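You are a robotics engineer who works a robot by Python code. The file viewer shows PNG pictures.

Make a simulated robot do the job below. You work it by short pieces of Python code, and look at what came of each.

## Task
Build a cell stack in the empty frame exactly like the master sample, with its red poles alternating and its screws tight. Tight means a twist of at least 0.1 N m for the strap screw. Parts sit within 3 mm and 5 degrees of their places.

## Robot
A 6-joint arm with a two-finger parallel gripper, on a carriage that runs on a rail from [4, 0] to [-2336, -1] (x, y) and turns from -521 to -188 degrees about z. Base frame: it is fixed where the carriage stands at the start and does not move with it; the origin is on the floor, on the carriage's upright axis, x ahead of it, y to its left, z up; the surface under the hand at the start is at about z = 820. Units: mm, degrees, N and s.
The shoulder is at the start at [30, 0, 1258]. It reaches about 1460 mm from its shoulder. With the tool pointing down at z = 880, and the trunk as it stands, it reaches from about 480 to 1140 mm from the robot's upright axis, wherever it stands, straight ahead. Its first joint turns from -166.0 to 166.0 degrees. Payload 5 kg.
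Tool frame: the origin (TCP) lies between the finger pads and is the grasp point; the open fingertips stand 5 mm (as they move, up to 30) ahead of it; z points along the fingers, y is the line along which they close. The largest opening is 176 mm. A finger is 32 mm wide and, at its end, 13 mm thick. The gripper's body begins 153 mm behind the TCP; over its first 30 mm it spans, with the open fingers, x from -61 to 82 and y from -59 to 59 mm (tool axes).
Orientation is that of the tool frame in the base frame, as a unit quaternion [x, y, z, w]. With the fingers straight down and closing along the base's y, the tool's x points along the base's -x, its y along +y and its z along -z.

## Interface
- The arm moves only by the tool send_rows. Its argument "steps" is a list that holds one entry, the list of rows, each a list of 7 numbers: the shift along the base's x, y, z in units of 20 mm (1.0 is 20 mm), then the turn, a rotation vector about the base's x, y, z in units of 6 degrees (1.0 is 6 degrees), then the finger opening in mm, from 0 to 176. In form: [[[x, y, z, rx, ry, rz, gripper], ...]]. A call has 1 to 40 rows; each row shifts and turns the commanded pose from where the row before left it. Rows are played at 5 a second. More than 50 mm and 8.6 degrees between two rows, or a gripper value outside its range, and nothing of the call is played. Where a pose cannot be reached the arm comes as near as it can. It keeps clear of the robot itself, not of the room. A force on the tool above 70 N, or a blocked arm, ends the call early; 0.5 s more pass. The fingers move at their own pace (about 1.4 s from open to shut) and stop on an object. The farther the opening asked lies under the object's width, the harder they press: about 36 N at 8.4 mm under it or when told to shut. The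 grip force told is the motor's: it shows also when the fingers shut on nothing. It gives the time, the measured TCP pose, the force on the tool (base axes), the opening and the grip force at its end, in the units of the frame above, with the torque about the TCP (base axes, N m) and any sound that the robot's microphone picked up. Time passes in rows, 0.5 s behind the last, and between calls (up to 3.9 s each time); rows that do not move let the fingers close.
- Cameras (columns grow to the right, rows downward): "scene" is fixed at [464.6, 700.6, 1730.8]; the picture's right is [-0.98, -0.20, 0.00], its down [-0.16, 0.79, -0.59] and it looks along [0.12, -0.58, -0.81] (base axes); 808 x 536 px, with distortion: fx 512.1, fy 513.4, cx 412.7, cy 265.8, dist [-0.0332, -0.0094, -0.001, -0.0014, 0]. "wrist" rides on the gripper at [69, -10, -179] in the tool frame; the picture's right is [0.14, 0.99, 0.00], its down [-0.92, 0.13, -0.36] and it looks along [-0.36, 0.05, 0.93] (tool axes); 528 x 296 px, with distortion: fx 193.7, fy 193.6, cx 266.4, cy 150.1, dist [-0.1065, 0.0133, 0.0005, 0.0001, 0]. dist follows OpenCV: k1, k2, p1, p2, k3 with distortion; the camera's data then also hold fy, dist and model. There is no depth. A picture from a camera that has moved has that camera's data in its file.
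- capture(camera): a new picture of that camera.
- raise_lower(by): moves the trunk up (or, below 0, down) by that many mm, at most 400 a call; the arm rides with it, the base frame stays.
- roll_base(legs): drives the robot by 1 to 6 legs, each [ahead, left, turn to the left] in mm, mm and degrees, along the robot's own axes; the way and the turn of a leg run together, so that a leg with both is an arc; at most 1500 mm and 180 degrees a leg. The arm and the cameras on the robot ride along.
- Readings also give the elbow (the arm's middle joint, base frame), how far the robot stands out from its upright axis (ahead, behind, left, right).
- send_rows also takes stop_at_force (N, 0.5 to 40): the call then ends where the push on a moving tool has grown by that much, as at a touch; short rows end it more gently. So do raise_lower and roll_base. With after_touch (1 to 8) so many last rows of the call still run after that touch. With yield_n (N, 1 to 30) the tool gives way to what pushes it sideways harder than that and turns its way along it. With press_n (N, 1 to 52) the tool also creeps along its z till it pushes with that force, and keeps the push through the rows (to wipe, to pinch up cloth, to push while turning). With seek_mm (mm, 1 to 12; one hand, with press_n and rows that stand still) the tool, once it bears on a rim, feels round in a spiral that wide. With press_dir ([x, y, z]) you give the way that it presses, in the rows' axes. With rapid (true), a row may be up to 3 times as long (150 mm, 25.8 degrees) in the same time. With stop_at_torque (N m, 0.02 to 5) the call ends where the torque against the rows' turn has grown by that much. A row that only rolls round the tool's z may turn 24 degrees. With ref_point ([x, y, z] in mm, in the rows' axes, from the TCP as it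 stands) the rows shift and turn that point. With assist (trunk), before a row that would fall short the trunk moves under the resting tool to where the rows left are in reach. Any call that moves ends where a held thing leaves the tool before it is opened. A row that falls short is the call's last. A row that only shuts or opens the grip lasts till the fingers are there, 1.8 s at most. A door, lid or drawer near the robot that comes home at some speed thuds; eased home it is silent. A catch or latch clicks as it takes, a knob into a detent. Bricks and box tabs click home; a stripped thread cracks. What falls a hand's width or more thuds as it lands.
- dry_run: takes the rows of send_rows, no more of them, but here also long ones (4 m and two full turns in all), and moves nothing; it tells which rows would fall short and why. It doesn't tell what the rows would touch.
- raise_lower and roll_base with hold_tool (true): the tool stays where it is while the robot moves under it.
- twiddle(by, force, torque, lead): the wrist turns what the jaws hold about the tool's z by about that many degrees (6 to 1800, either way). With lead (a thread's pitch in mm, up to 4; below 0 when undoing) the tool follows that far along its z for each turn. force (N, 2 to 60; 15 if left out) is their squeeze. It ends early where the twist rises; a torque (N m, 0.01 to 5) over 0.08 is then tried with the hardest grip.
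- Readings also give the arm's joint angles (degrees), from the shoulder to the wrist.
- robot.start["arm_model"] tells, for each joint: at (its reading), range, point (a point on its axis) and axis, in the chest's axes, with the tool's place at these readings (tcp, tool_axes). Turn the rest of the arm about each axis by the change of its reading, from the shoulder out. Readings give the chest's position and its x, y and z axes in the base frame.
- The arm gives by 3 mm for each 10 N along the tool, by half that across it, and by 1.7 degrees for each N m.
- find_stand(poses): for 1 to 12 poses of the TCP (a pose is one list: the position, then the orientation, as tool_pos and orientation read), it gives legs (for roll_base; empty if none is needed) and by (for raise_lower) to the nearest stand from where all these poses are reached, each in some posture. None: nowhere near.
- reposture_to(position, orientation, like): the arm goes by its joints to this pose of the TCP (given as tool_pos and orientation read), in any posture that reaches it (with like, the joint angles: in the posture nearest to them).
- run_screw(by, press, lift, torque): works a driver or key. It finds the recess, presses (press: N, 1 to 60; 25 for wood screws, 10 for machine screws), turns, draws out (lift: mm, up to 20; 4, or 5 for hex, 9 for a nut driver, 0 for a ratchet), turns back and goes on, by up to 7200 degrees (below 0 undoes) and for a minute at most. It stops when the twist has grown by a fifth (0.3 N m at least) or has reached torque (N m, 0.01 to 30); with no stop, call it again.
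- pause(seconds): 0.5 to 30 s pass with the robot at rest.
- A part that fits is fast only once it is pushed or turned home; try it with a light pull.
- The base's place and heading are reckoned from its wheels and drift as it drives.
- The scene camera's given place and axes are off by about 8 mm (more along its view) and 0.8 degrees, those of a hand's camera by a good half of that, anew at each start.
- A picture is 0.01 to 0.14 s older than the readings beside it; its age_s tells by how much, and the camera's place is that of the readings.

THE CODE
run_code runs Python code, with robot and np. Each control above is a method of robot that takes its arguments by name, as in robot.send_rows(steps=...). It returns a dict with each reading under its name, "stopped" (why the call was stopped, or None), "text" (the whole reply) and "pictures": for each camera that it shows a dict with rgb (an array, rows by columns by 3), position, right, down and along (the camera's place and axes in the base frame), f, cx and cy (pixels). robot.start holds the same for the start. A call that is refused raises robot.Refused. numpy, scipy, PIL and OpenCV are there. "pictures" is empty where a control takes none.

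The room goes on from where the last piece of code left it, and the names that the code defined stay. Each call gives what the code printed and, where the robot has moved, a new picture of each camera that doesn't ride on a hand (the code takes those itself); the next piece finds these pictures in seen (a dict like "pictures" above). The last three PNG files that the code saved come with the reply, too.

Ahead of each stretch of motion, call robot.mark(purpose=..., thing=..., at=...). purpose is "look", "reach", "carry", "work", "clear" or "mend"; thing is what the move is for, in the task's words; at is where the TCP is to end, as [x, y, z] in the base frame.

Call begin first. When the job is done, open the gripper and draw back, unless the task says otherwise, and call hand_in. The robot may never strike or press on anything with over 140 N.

Request:
begin()

```text
The code runs in /workdir/runs/start0.
clock: 0.0
tool_pos: [590.3, -336.4, 1178.5]
orientation: [0.0, 1.0, 0.0, 0.0]
force: [-0.2, -1.0, 0.0]
torque: [0.03, 0.0, -0.01]
width: 176.1
gripper_force: 0.1
joint angles: [30.9, 24.2, 0.0, 113.9, 0.0, 41.9, -30.9]
elbow: [295.1, -156.1, 1833.6]
trunk travel left (down, up): [-225.0, 125.0]
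robot x, y, heading: [2.9, -1.7, 0.1]
stands out: [664.0, 2566.0, 343.0, 456.0]
chest position: [-0.6, 0.4, 1259.0]
chest axes: [[1.0, 0.0, 0.0], [0.0, 1.0, 0.0], [0.0, 0.0, 1.0]]
at 0 s; pictures: scene
```

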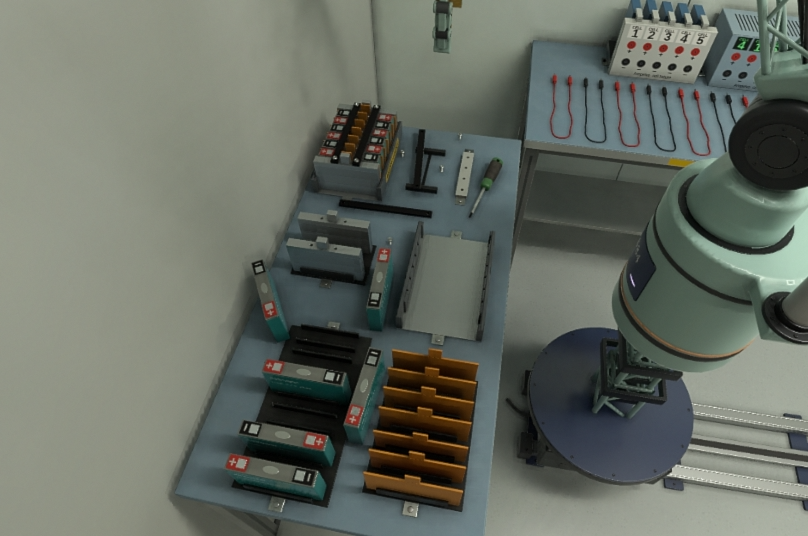

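```python
import numpy as np, cv2
from PIL import Image
print(robot.start.keys())
for k,v in robot.start.items():
    if k!='pictures': print(k,v)
s=robot.start['pictures']['scene']
print({k:v for k,v in s.items() if k!='rgb'})
w=robot.capture(camera='wrist')
print(w['text'])
wp=w['pictures']['wrist']
print({k:v for k,v in wp.items() if k!='rgb'})
def sv(rgb,name,box=None,k=3):
    im=Image.fromarray(rgb)
    if box: im=im.crop(box)
    im=im.resize((int(im.width*k),int(im.height*k)),Image.LANCZOS); im.save(name)
sv(wp['rgb'],'w0.png',k=3)
sv(s['rgb'],'s0.png',(280,85,530,345),5)
sv(s['rgb'],'s1.png',(200,240,510,536),4.5)
```

```text
dict_keys(['stopped', 'text', 'clock', 'tool_pos', 'orientation', 'force', 'torque', 'width', 'gripper_force', 'joint angles', 'elbow', 'trunk travel left (down, up)', 'robot x, y, heading', 'stands out', 'chest position', 'chest axes', 'pictures', 'arm_model'])
stopped None
text clock: 0.0
tool_pos: [590.3, -336.4, 1178.5]
orientation: [0.0, 1.0, 0.0, 0.0]
force: [-0.2, -1.0, 0.0]
torque: [0.03, 0.0, -0.01]
width: 176.1
gripper_force: 0.1
joint angles: [30.9, 24.2, 0.0, 113.9, 0.0, 41.9, -30.9]
elbow: [295.1, -156.1, 1833.6]
trunk travel left (down, up): [-225.0, 125.0]
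robot x, y, heading: [2.9, -1.7, 0.1]
stands out: [664.0, 2566.0, 343.0, 456.0]
chest position: [-0.6, 0.4, 1259.0]
chest axes: [[1.0, 0.0, 0.0], [0.0, 1.0, 0.0], [0.0, 0.0, 1.0]]
clock 0.0
tool_pos [590.3, -336.4, 1178.5]
orientation [0.0, 1.0, 0.0, 0.0]
force [-0.2, -1.0, 0.0]
torque [0.03, 0.0, -0.01]
width 176.1
gripper_force 0.1
joint angles [30.9, 24.2, 0.0, 113.9, 0.0, 41.9, -30.9]
elbow [295.1, -156.1, 1833.6]
trunk travel left (down, up) [-225.0, 125.0]
robot x, y, heading [2.9, -1.7, 0.1]
stands out [664.0, 2566.0, 343.0, 456.0]
chest position [-0.6, 0.4, 1259.0]
chest axes [[1.0, 0.0, 0.0], [0.0, 1.0, 0.0], [0.0, 0.0, 1.0]]
arm_model {'at': [30.92, 24.23, 0.0, 113.95, -0.02, 41.85, -30.92], 'range': [[-164.0, 164.0], [-84.0, 118.0], [0.0, 0.0], [2.0, 147.0], [-164.0, 164.0], [-115.0, 115.0], [-172.0, 172.0]], 'point': [[30.0, 0.0, -178.0], [30.0, 0.0, 0.0], [98.6, -41.1, 177.7], [293.9, -158.1, 573.9], [408.8, -226.9, 491.7], [591.8, -336.5, 253.3], [591.7, -336.5, 183.3]], 'axis': [[0.0, 0.0, -1.0], [0.5139, 0.8579, 0.0], [0.0, 0.0, 0.0], [0.5139, 0.8579, 0.0], [0.572, -0.3427, -0.7452], [0.5136, 0.858, -0.0003], [-0.0006, 0.0, -1.0]], 'slides': [False, False, False, False, False, False, False], 'tcp': [591.6, -336.5, -79.7], 'tool_axes': [[-1.0, -0.0002, 0.0006], [-0.0002, 1.0, 0.0], [-0.0006, 0.0, -1.0]]}
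{'position': array([ 464.6,  700.6, 1730.8]), 'right': array([-0.979 , -0.2037,  0.    ]), 'down': array([-0.1642,  0.7889, -0.5923]), 'along': array([ 0.1207, -0.5798, -0.8058]), 'f': 512.1, 'cx': 412.7, 'cy': 265.8, 'fy': 513.4, 'dist': array([-0.0332, -0.0094, -0.001 , -0.0014,  0.    ]), 'model': 'radial', 'age_s': 0.128}
taken
{'position': array([ 522.8, -346.2, 1358.3]), 'right': array([-1.373e-01,  9.906e-01,  6.000e-04]), 'down': array([0.9235, 0.1278, 0.3619]), 'along': array([ 0.3584,  0.0502, -0.9322]), 'f': 193.7, 'cx': 266.4, 'cy': 150.1, 'fy': 193.6, 'dist': array([-1.065e-01,  1.330e-02,  5.000e-04,  1.000e-04,  0.000e+00]), 'model': 'radial', 'age_s': 0.127}
at 0 s; pictures: w0.png, s0.png, s1.png
```

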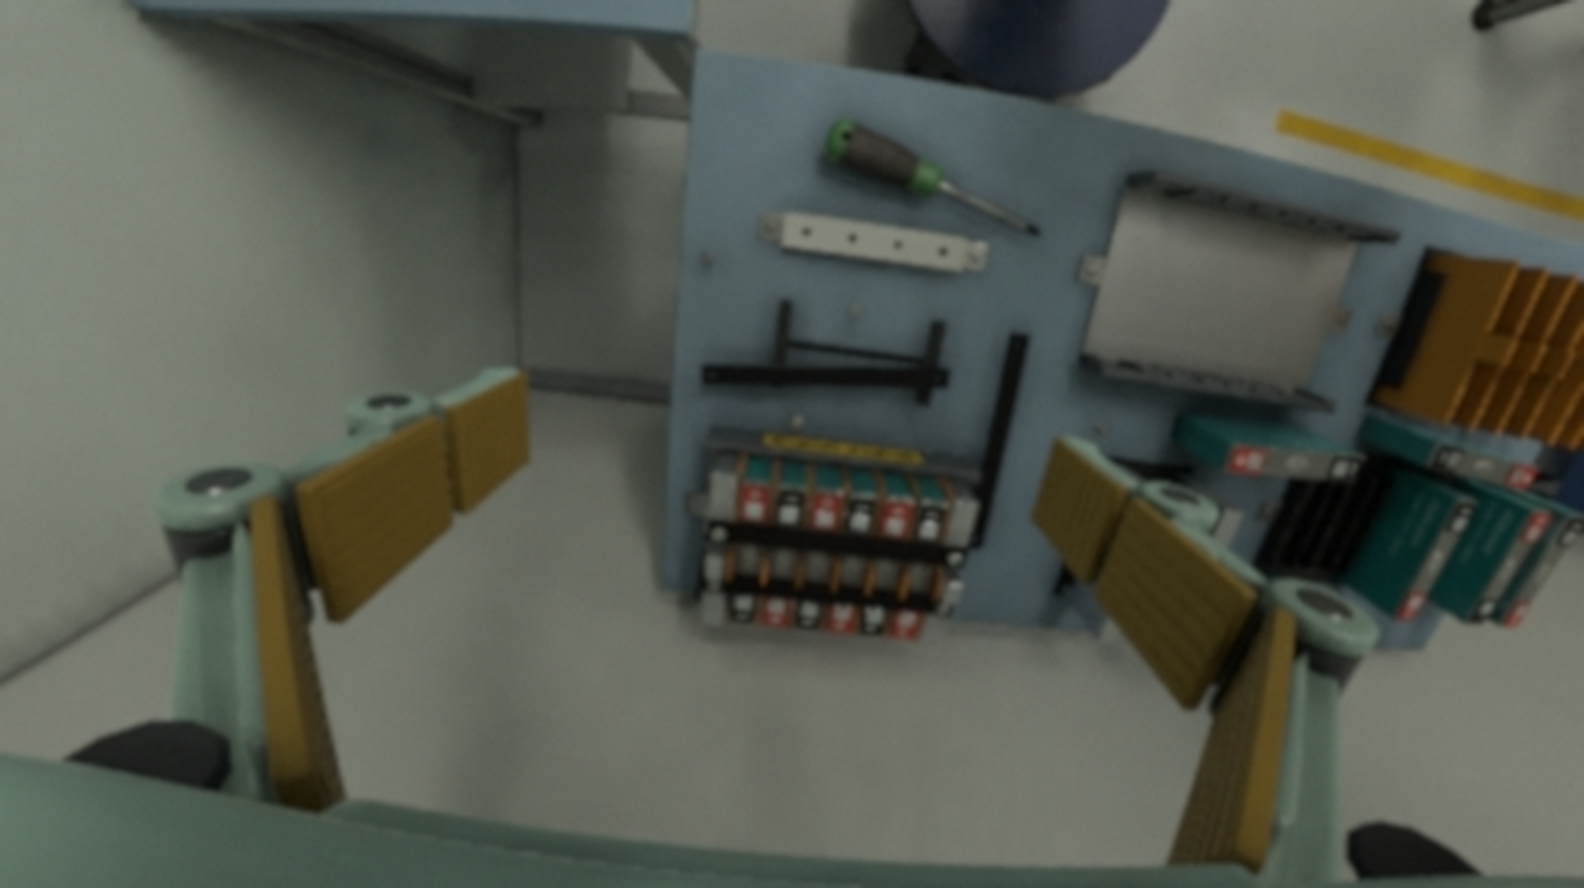

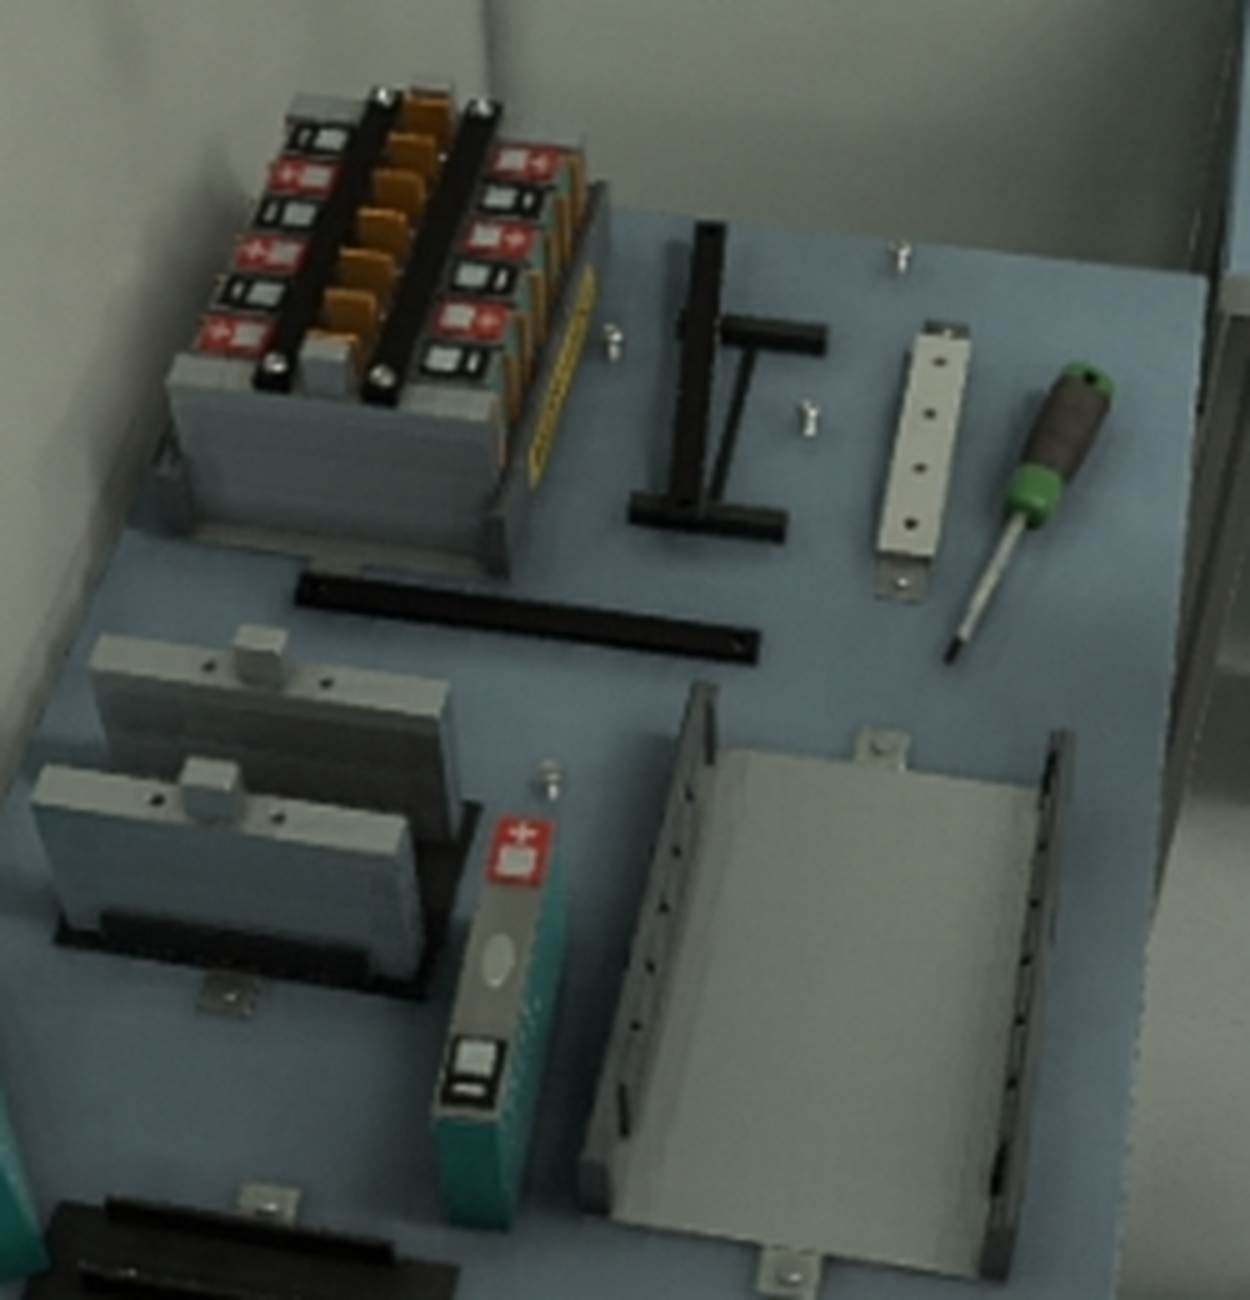

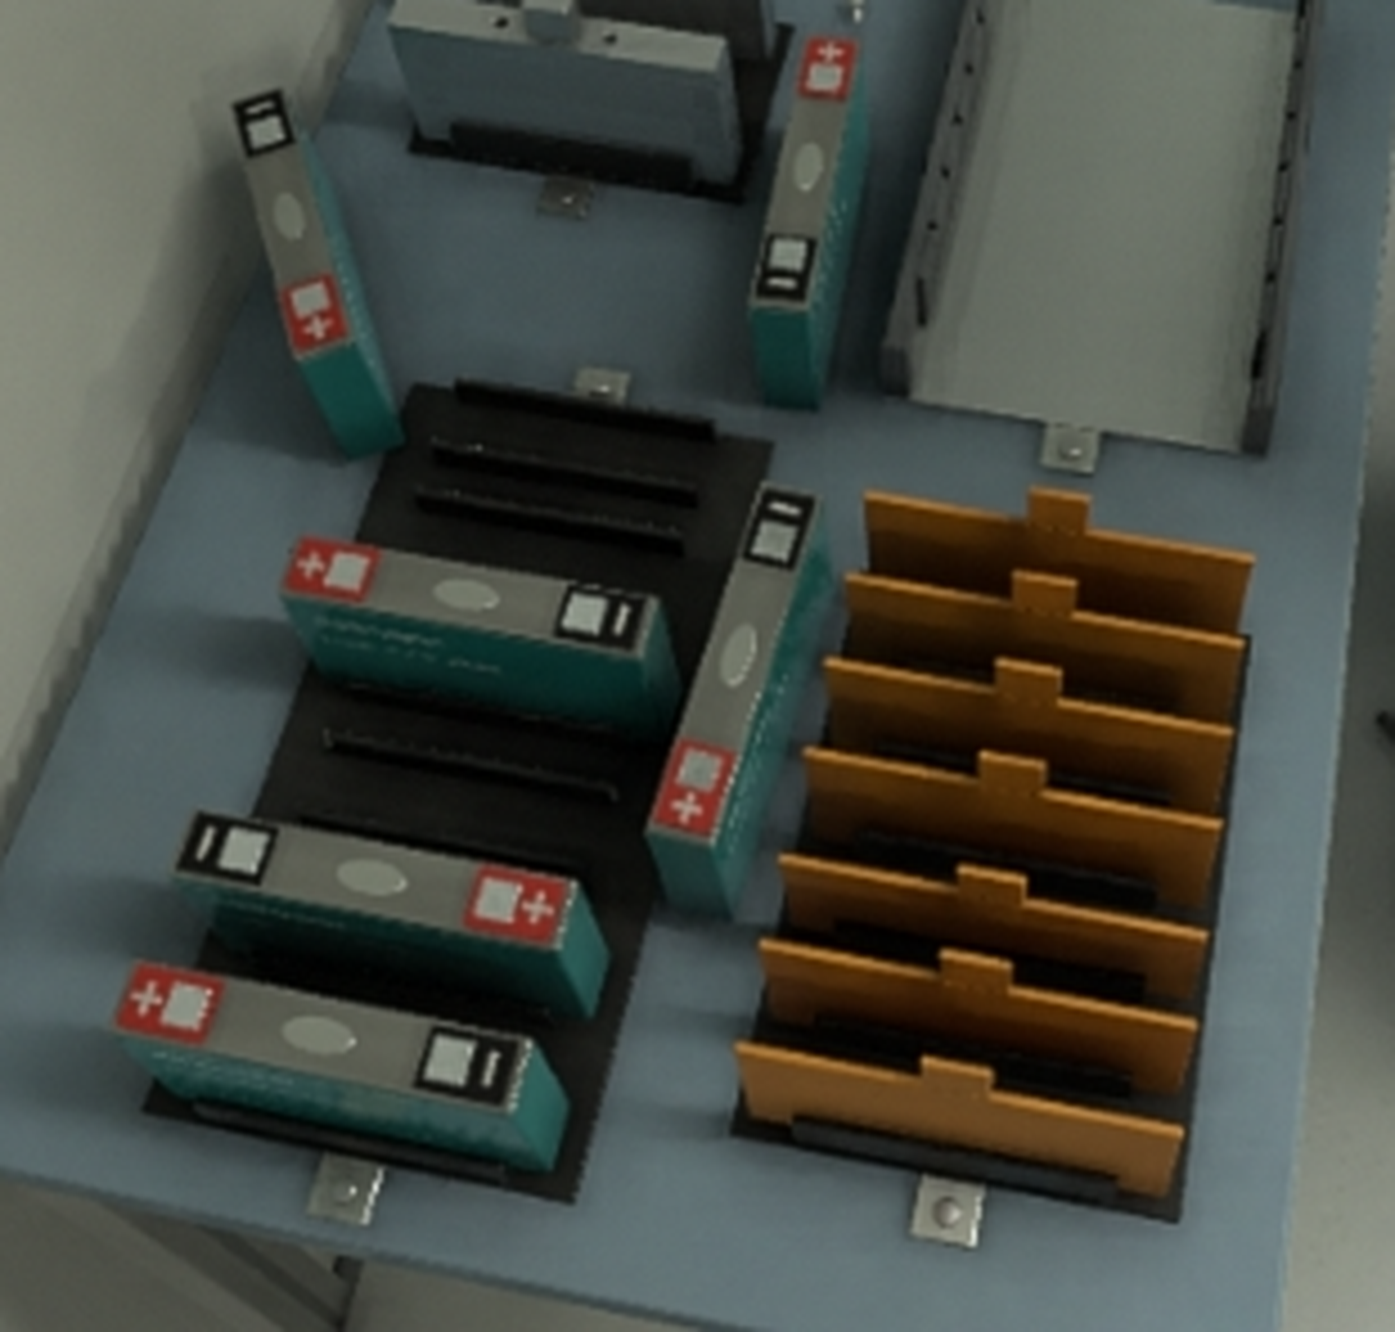

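```python
import time
from scipy.spatial.transform import Rotation as Rot
from scipy.optimize import least_squares
def avgcap(cam,n=6):
    ps=[robot.capture(camera=cam)['pictures'][cam] for i in range(n)]
    p=dict(ps[0]); st=np.stack([q['rgb'].astype(float) for q in ps]); p['rgbf']=st.mean(0); p['rgb']=np.clip(st.mean(0)+.5,0,255).astype(np.uint8)
    print('noise',st.std(0).mean())
    return p
S0=avgcap('scene',8); W0=avgcap('wrist',8)
def K(p): return np.array([[p['f'],0,p['cx']],[0,p['fy'],p['cy']],[0,0,1.]])
def Rm(p):
    R=np.stack([p['right'],p['down'],p['along']]); u,_,vt=np.linalg.svd(R); return u@vt
def proj(p,X):
    X=np.atleast_2d(np.array(X,float)); c=(X-p['position'])@Rm(p).T
    x=c[:,0]/c[:,2]; y=c[:,1]/c[:,2]; k1,k2,p1,p2,k3=p['dist']; r2=x*x+y*y
    d=1+k1*r2+k2*r2*r2+k3*r2**3
    xd=x*d+2*p1*x*y+p2*(r2+2*x*x); yd=y*d+p1*(r2+2*y*y)+2*p2*x*y
    return np.stack([p['f']*xd+p['cx'],p['fy']*yd+p['cy']],1)
def ray(p,uv):
    uv=np.array(uv,float).reshape(-1,1,2)
    n=cv2.undistortPointsIter(uv,K(p),np.array(p['dist']),None,None,(3,100,1e-10)).reshape(-1,2)
    d=np.c_[n,np.ones(len(n))]@Rm(p); return d/np.linalg.norm(d,axis=1)[:,None]
def onz(p,uv,z):
    d=ray(p,uv); t=(z-p['position'][2])/d[:,2]; return p['position']+d*t[:,None]
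def tri(obs):
    A=np.zeros((3,3));b=np.zeros(3)
    for p,uv in obs:
        d=ray(p,uv)[0];M=np.eye(3)-np.outer(d,d);A+=M;b+=M@p['position']
    X=np.linalg.solve(A,b); return X,[np.round(proj(p,X)[0]-uv,2) for p,uv in obs]
from PIL import ImageDraw
def zoom(p,box,name,k=None,pts=None,lines=None,gamma=1.0,grid=10):
    rgb=p.get('rgbf',p['rgb']).astype(np.float32)
    x0,y0,x1,y1=box
    if k is None: k=int(min(1400/(x1-x0),1100/(y1-y0)))
    M=np.array([[1/k,0,x0],[0,1/k,y0]],float)
    im=cv2.warpAffine(rgb,M,((x1-x0)*k,(y1-y0)*k),flags=cv2.INTER_CUBIC|cv2.WARP_INVERSE_MAP)
    im=255*(np.clip(im,0,255)/255)**gamma
    im=Image.fromarray(im.astype(np.uint8)); d=ImageDraw.Draw(im)
    if grid:
        for x in range(int(np.ceil(x0/grid))*grid,x1,grid): d.line([((x-x0)*k,0),((x-x0)*k,8)],fill=(255,255,0)); d.text(((x-x0)*k+2,8),str(x),fill=(255,255,0))
        for y in range(int(np.ceil(y0/grid))*grid,y1,grid): d.line([(0,(y-y0)*k),(8,(y-y0)*k)],fill=(255,255,0)); d.text((10,(y-y0)*k-4),str(y),fill=(255,255,0))
    if pts is not None:
        for u,v in np.atleast_2d(pts):
            a,b=(u-x0)*k,(v-y0)*k; d.line([(a-5,b),(a+5,b)],fill=(255,0,255)); d.line([(a,b-5),(a,b+5)],fill=(255,0,255))
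    if lines is not None:
        for L in lines:
            d.line([((u-x0)*k,(v-y0)*k) for u,v in L],fill=(0,255,0))
    im.save(name); print(name,'k',k,'origin',x0,y0)
zoom(S0,(300,95,420,215),'a.png',k=10,gamma=.75)
zoom(S0,(390,120,520,250),'b.png',k=10,gamma=.75)
zoom(S0,(380,210,510,355),'c.png',k=9,gamma=.75)
```

```text
noise 0.6975007865085443
noise 4.33611182084853
a.png k 10 origin 300 95
b.png k 10 origin 390 120
c.png k 9 origin 380 210
at 0 s; pictures: a.png, b.png, c.png
```

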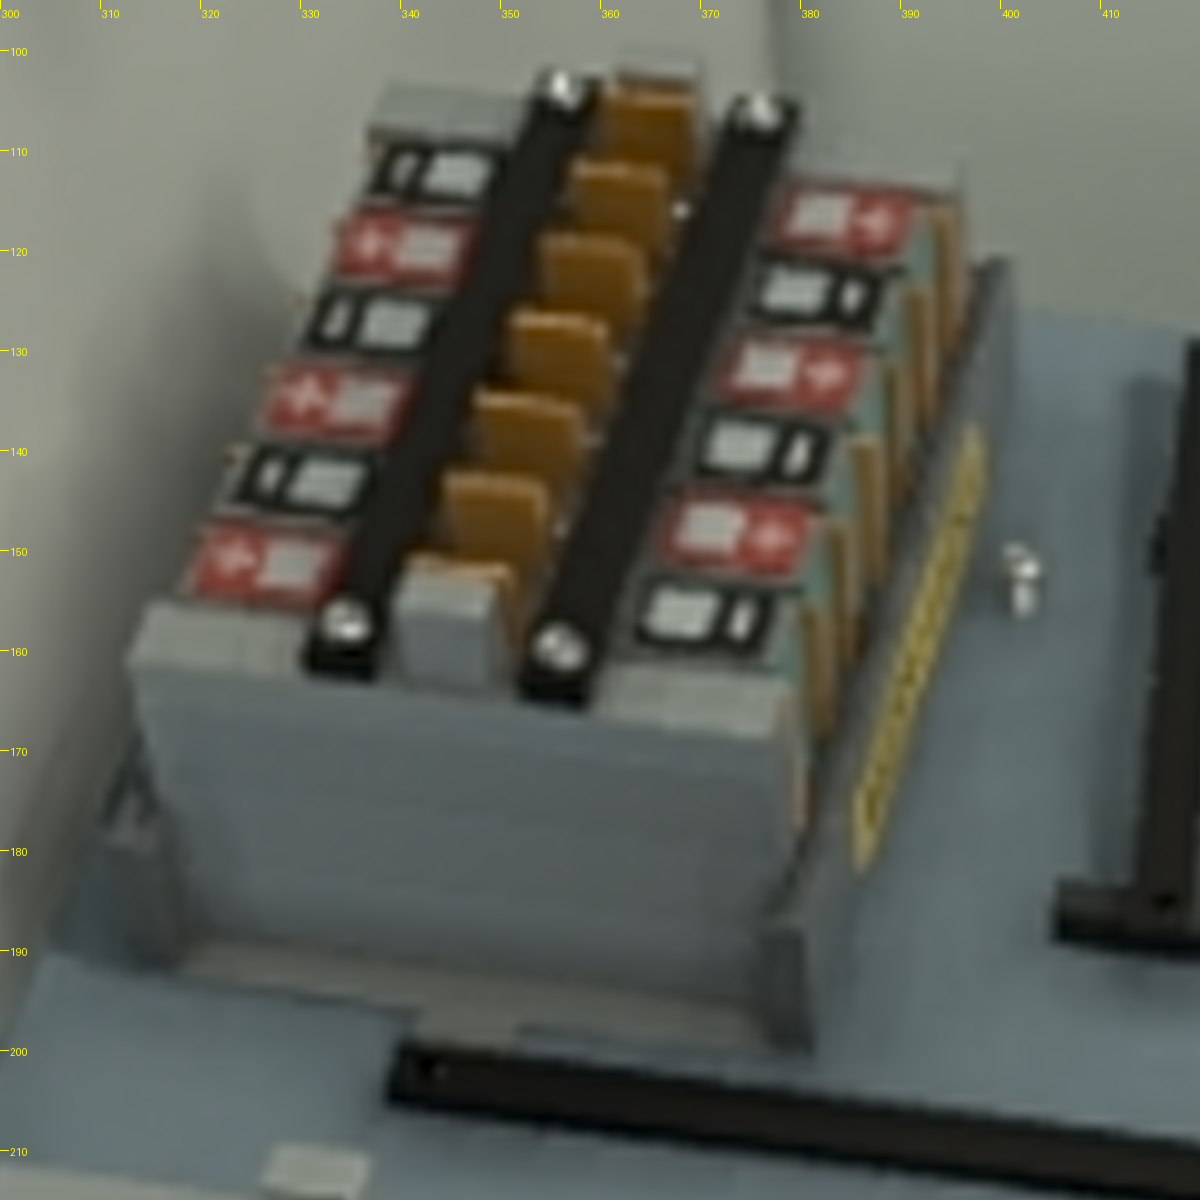

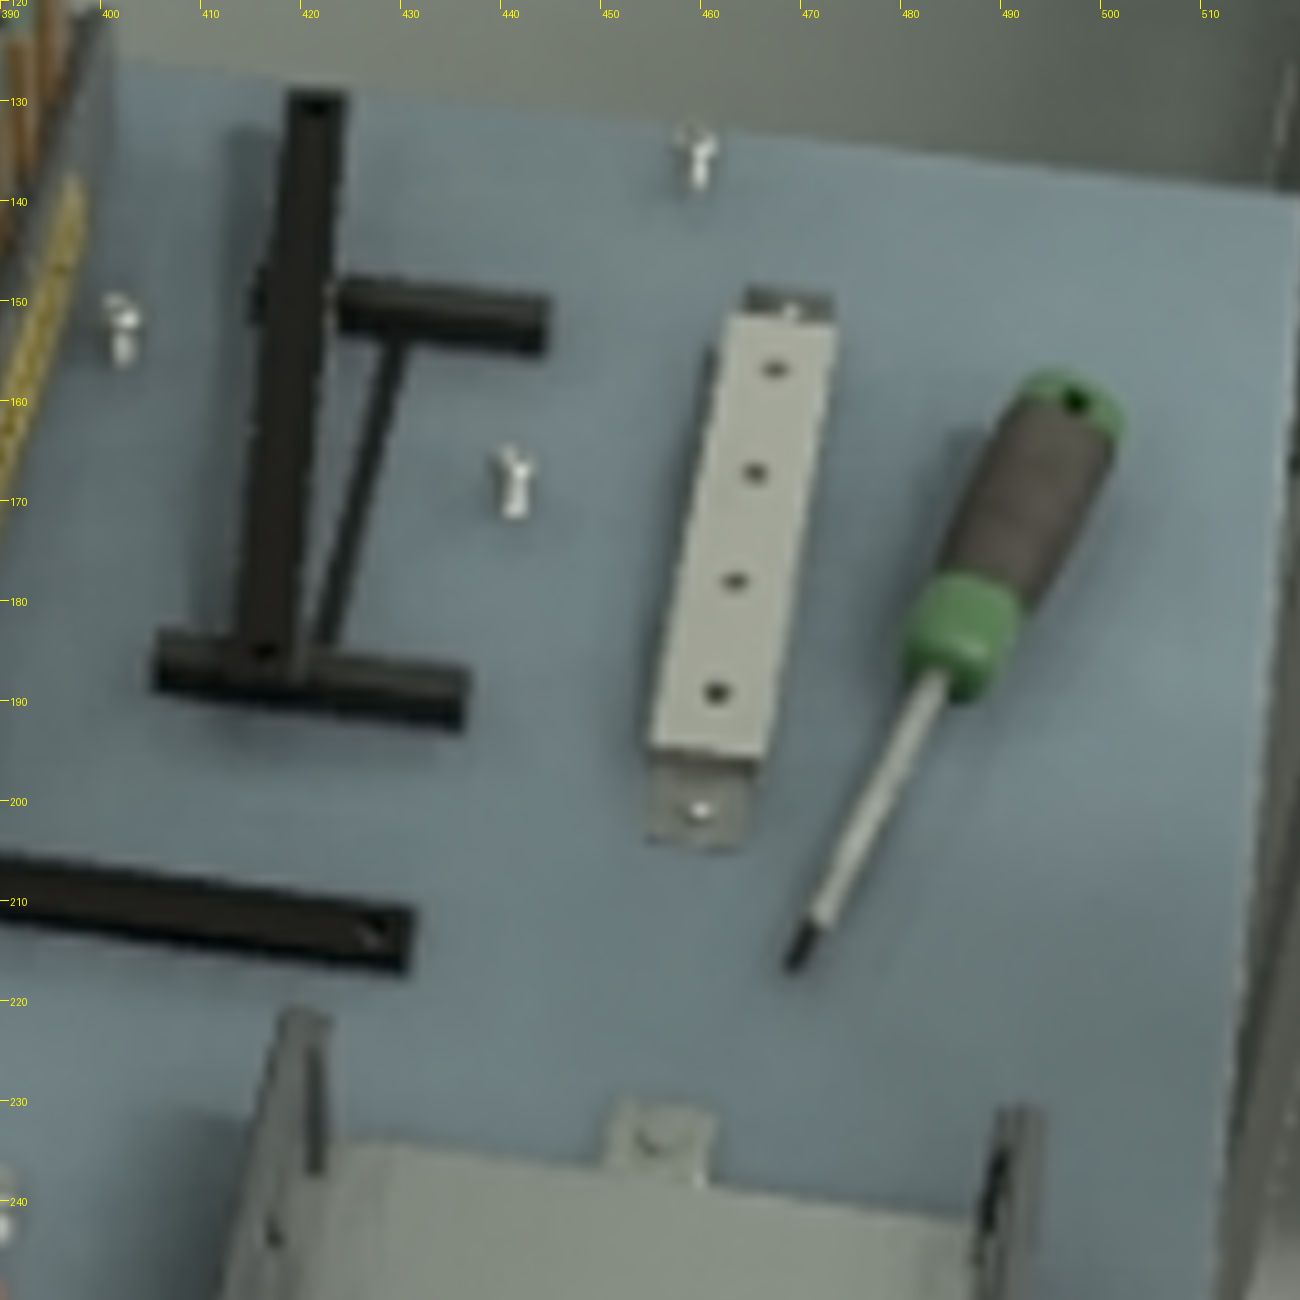

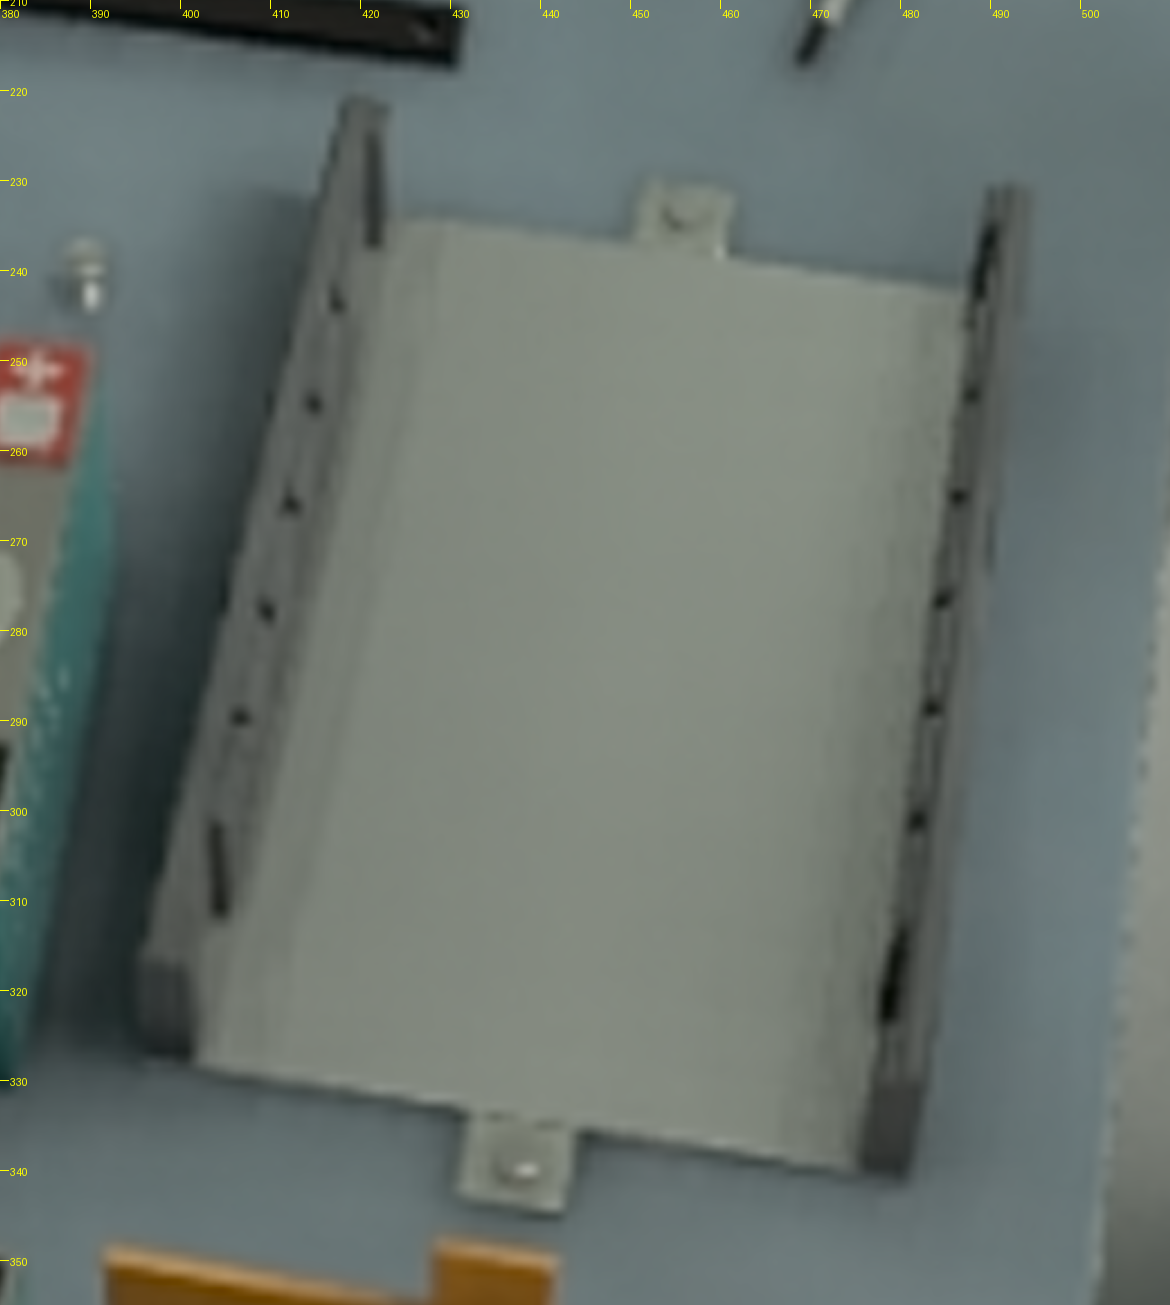

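```python
W0=avgcap('wrist',30)
zoom(W0,(220,20,360,140),'a.png',k=10,gamma=.8)
zoom(W0,(215,125,345,225),'b.png',k=10,gamma=.8)
zoom(W0,(345,45,528,220),'c.png',k=7,gamma=.8)
```

```text
noise 3.627291697197316
a.png k 10 origin 220 20
b.png k 10 origin 215 125
c.png k 7 origin 345 45
at 0 s; pictures: a.png, b.png, c.png
```

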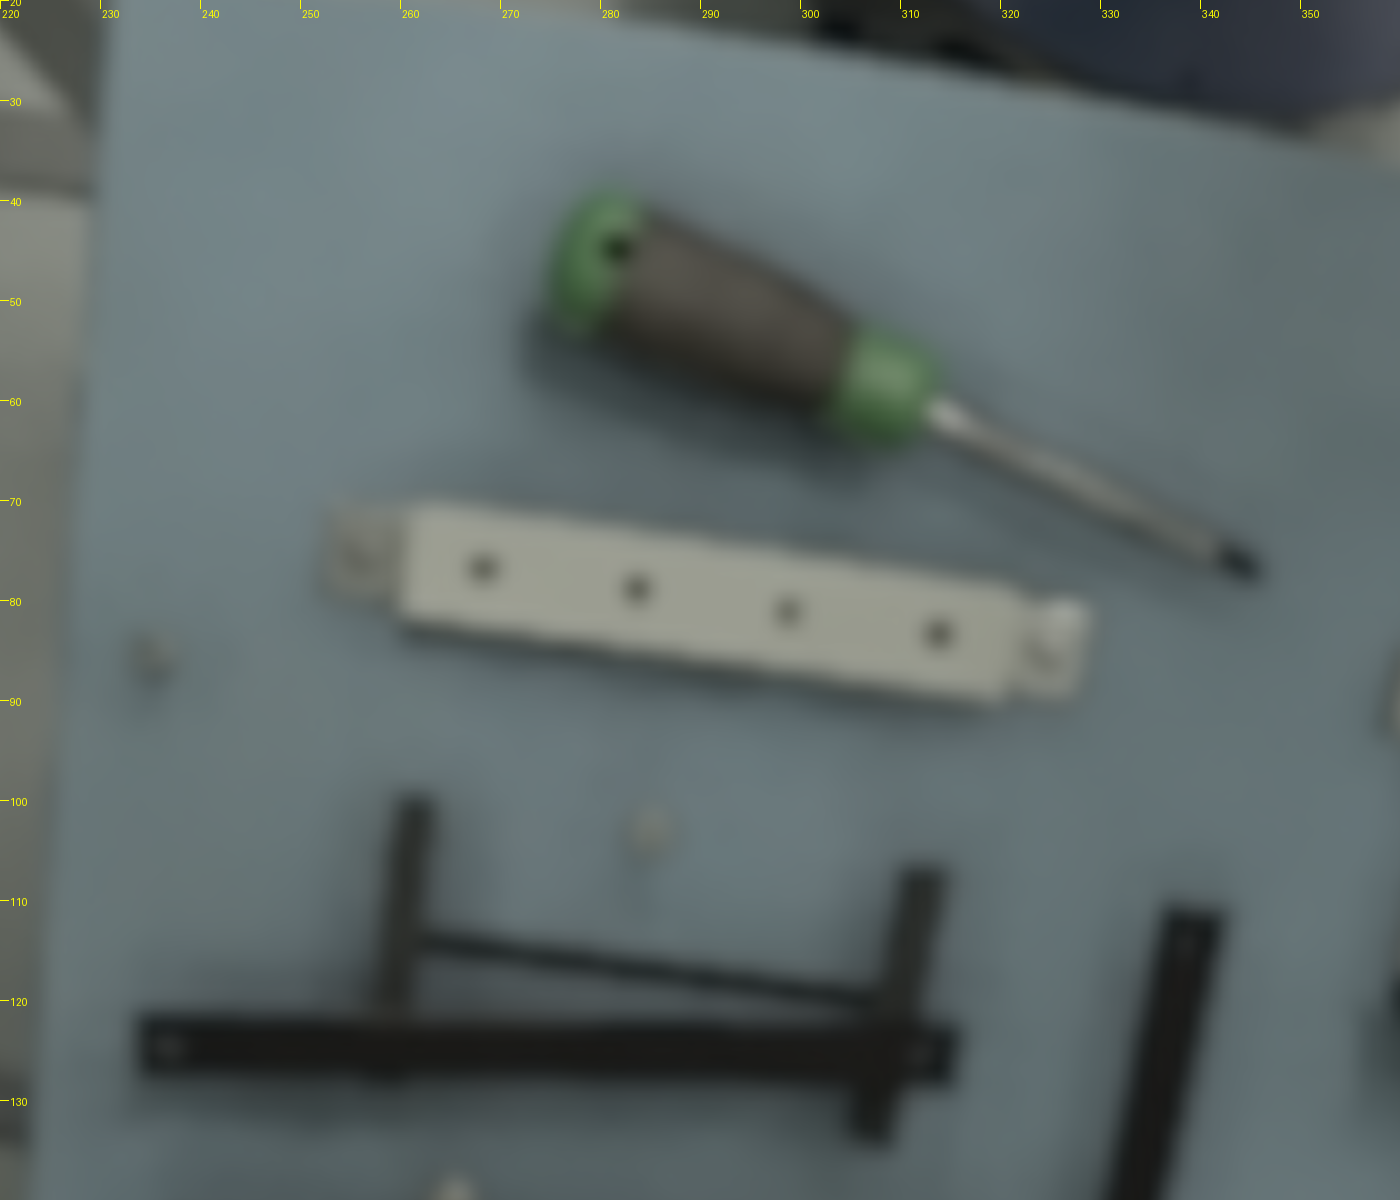

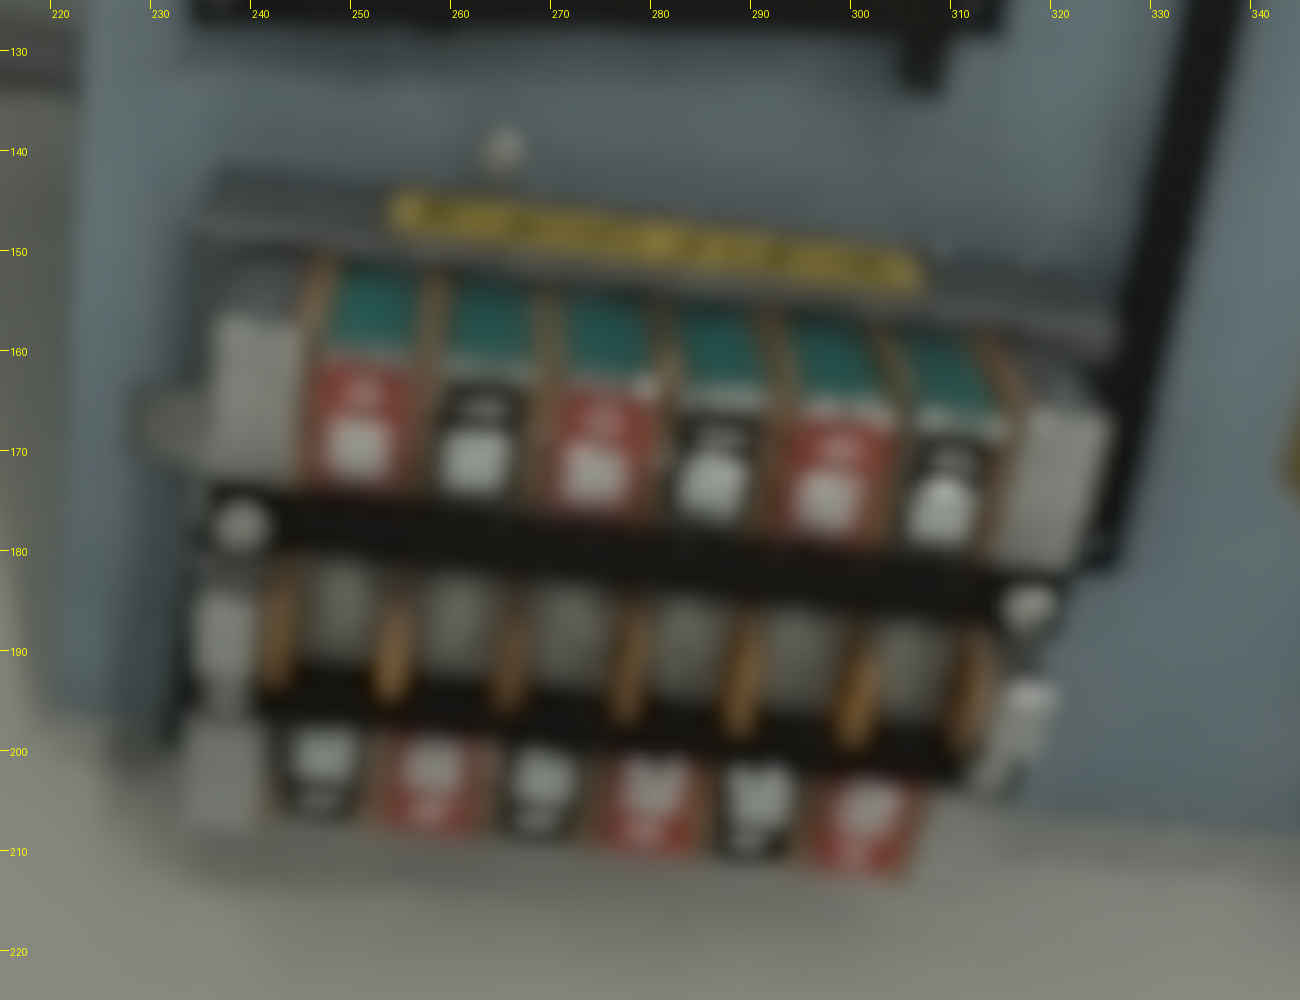

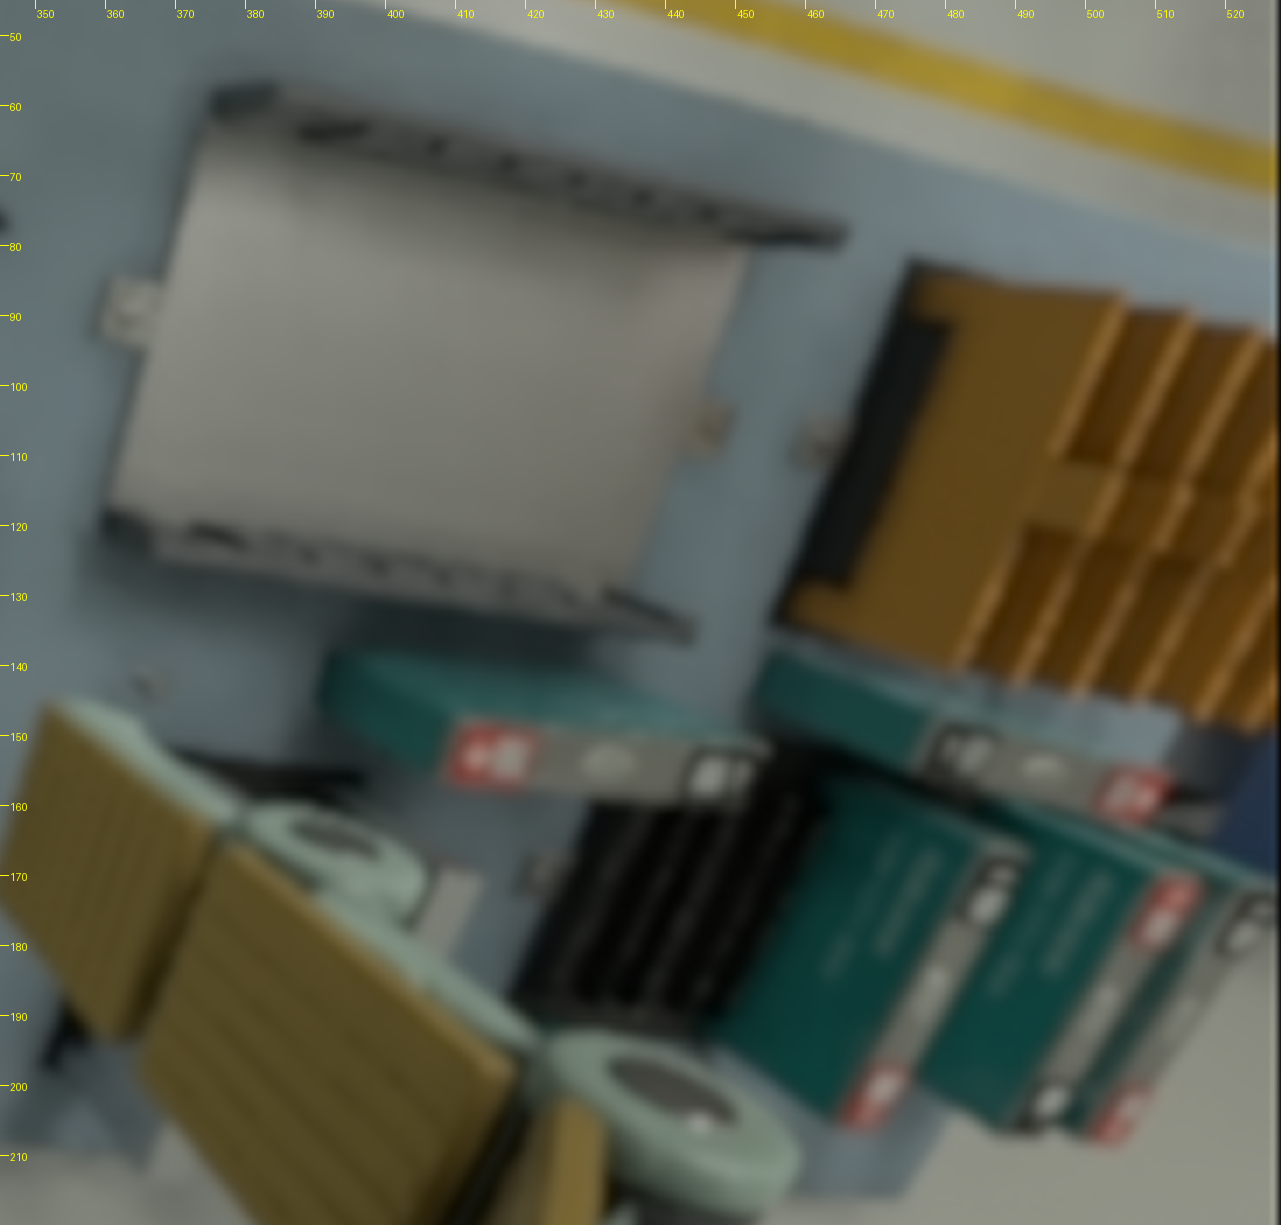

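```python
np.set_printoptions(precision=1,suppress=True,linewidth=160)
M0={'h1':((467.5,156.9),(268.3,76.8)),'h2':((465.5,167.2),(283.7,78.9)),'h3':((463.5,178.1),(298.8,81.1)),'h4':((461.6,189.2),(313.8,83.3)),
'dhole':((497.6,160.1),(281.7,44.8)),'dtip':((469,217),(345.5,77.2)),
'ms1':((376,105.8),(239.2,177.5)),'ms2':((356,159.5),(317.8,185.5)),
'ft1':((455.8,233.5),(363.5,89.5)),'ft2':((437.3,339.3),(446,105.8)),
'sl1':((488,253.8),(407.2,66)),'sl2':((486.4,265.1),(417.5,68.3)),'sl3':((484.8,276.7),(427.3,70.7)),'sl4':((483.6,288.6),(436.8,73)),'sl5':((481.9,301.1),(445.8,75.3)),
'cA':((379.2,277),(431.8,154)),
'scrA':((459.6,134.2),(235.4,85.8)),'scrB':((441.4,166.3),(285.2,103)),'scrC':((402,151.2),(265.3,139.8)),'scrD':((389.4,238.7),(366,142.6)),
'st1a':((421.6,130.5),(237,124.6)),'st1b':((416.5,184.9),(311.7,125.3)),'st2a':((427.3,213),(338.5,114.2)),
'p1':((381.8,116.4),(250.7,169.7)),'p6':((367.8,156.3),(309.2,176)),'p3':((376.2,131.7),(274.4,172.3)),
}
for k,(a,b) in M0.items():
    X,r=tri([(S0,a),(W0,b)]); print(k,X,r)
zoom(S0,(275,195,400,300),'a.png',k=11,gamma=.8)
zoom(S0,(220,345,400,520),'b.png',k=7,gamma=.8)
zoom(S0,(355,335,495,525),'c.png',k=7,gamma=.8)
```

```text
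h1 [ 528.3 -340.3  811. ] [array([1.8, 0.2]), array([-0.1,  1.8])]
h2 [ 527.8 -298.7  812.3] [array([1.8, 0.2]), array([-0.2,  1.8])]
h3 [ 527.3 -257.5  812.7] [array([1.7, 0.2]), array([-0.2,  1.7])]
h4 [ 526.4 -216.2  813.9] [array([1.6, 0.2]), array([-0.2,  1.6])]
dhole [ 448.6 -318.4  835. ] [array([ 2.1, -0.1]), array([-0.1,  2.3])]
dtip [ 496.  -131.8  810. ] [array([1.6, 0.1]), array([-0.2,  1.4])]
ms1 [ 787.5 -383.3  901.4] [array([0.2, 0.1]), array([-0.1,  0.2])]
ms2 [ 781.1 -168.7  906.3] [array([0.4, 0.2]), array([-0.1,  0.4])]
ft1 [519.1 -72.7 811.9] [array([1.5, 0.2]), array([-0.3,  1.3])]
ft2 [514.1 209.3 812.6] [array([1. , 0.1]), array([-0.2,  0.7])]
sl1 [440.2   6.1 855.9] [array([1.3, 0. ]), array([-0.3,  1.1])]
sl2 [439.8  37.1 856.2] [array([1.4, 0. ]), array([-0.3,  1.1])]
sl3 [439.5  67.8 856.3] [array([1.4, 0.1]), array([-0.3,  1.1])]
sl4 [438.6  98.2 856.6] [array([1.2, 0.1]), array([-0.3,  1. ])]
sl5 [438.2 128.8 856.2] [array([1.3, 0.1]), array([-0.3,  1. ])]
cA [648.6 140.9 896.5] [array([0.3, 0.1]), array([-0.1,  0.2])]
scrA [ 562.9 -425.8  811.6] [array([1.5, 0.2]), array([-0.1,  1.6])]
scrB [ 589.8 -284.6  815.9] [array([1.5, 0.3]), array([-0.2,  1.4])]
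scrC [ 704.2 -324.6  811.4] [array([1.1, 0.5]), array([-0.2,  1. ])]
scrD [667.2 -20.6 817.7] [array([0.9, 0.3]), array([-0.2,  0.7])]
st1a [ 667.9 -411.3  817.7] [array([1.1, 0.4]), array([-0.2,  1.1])]
st1b [ 639.3 -199.5  821.4] [array([1.1, 0.4]), array([-0.2,  1. ])]
st2a [ 597.8 -125.1  808.1] [array([1. , 0.2]), array([-0.2,  0.9])]
p1 [ 765.1 -355.3  892. ] [array([0.3, 0.2]), array([-0.1,  0.4])]
p6 [ 760.2 -195.7  896.6] [array([0.3, 0.2]), array([-0.1,  0.3])]
p3 [ 763.5 -291.   893.7] [array([0.4, 0.3]), array([-0.1,  0.5])]
a.png k 11 origin 275 195
b.png k 7 origin 220 345
c.png k 7 origin 355 335
at 0 s; pictures: a.png, b.png, c.png
```

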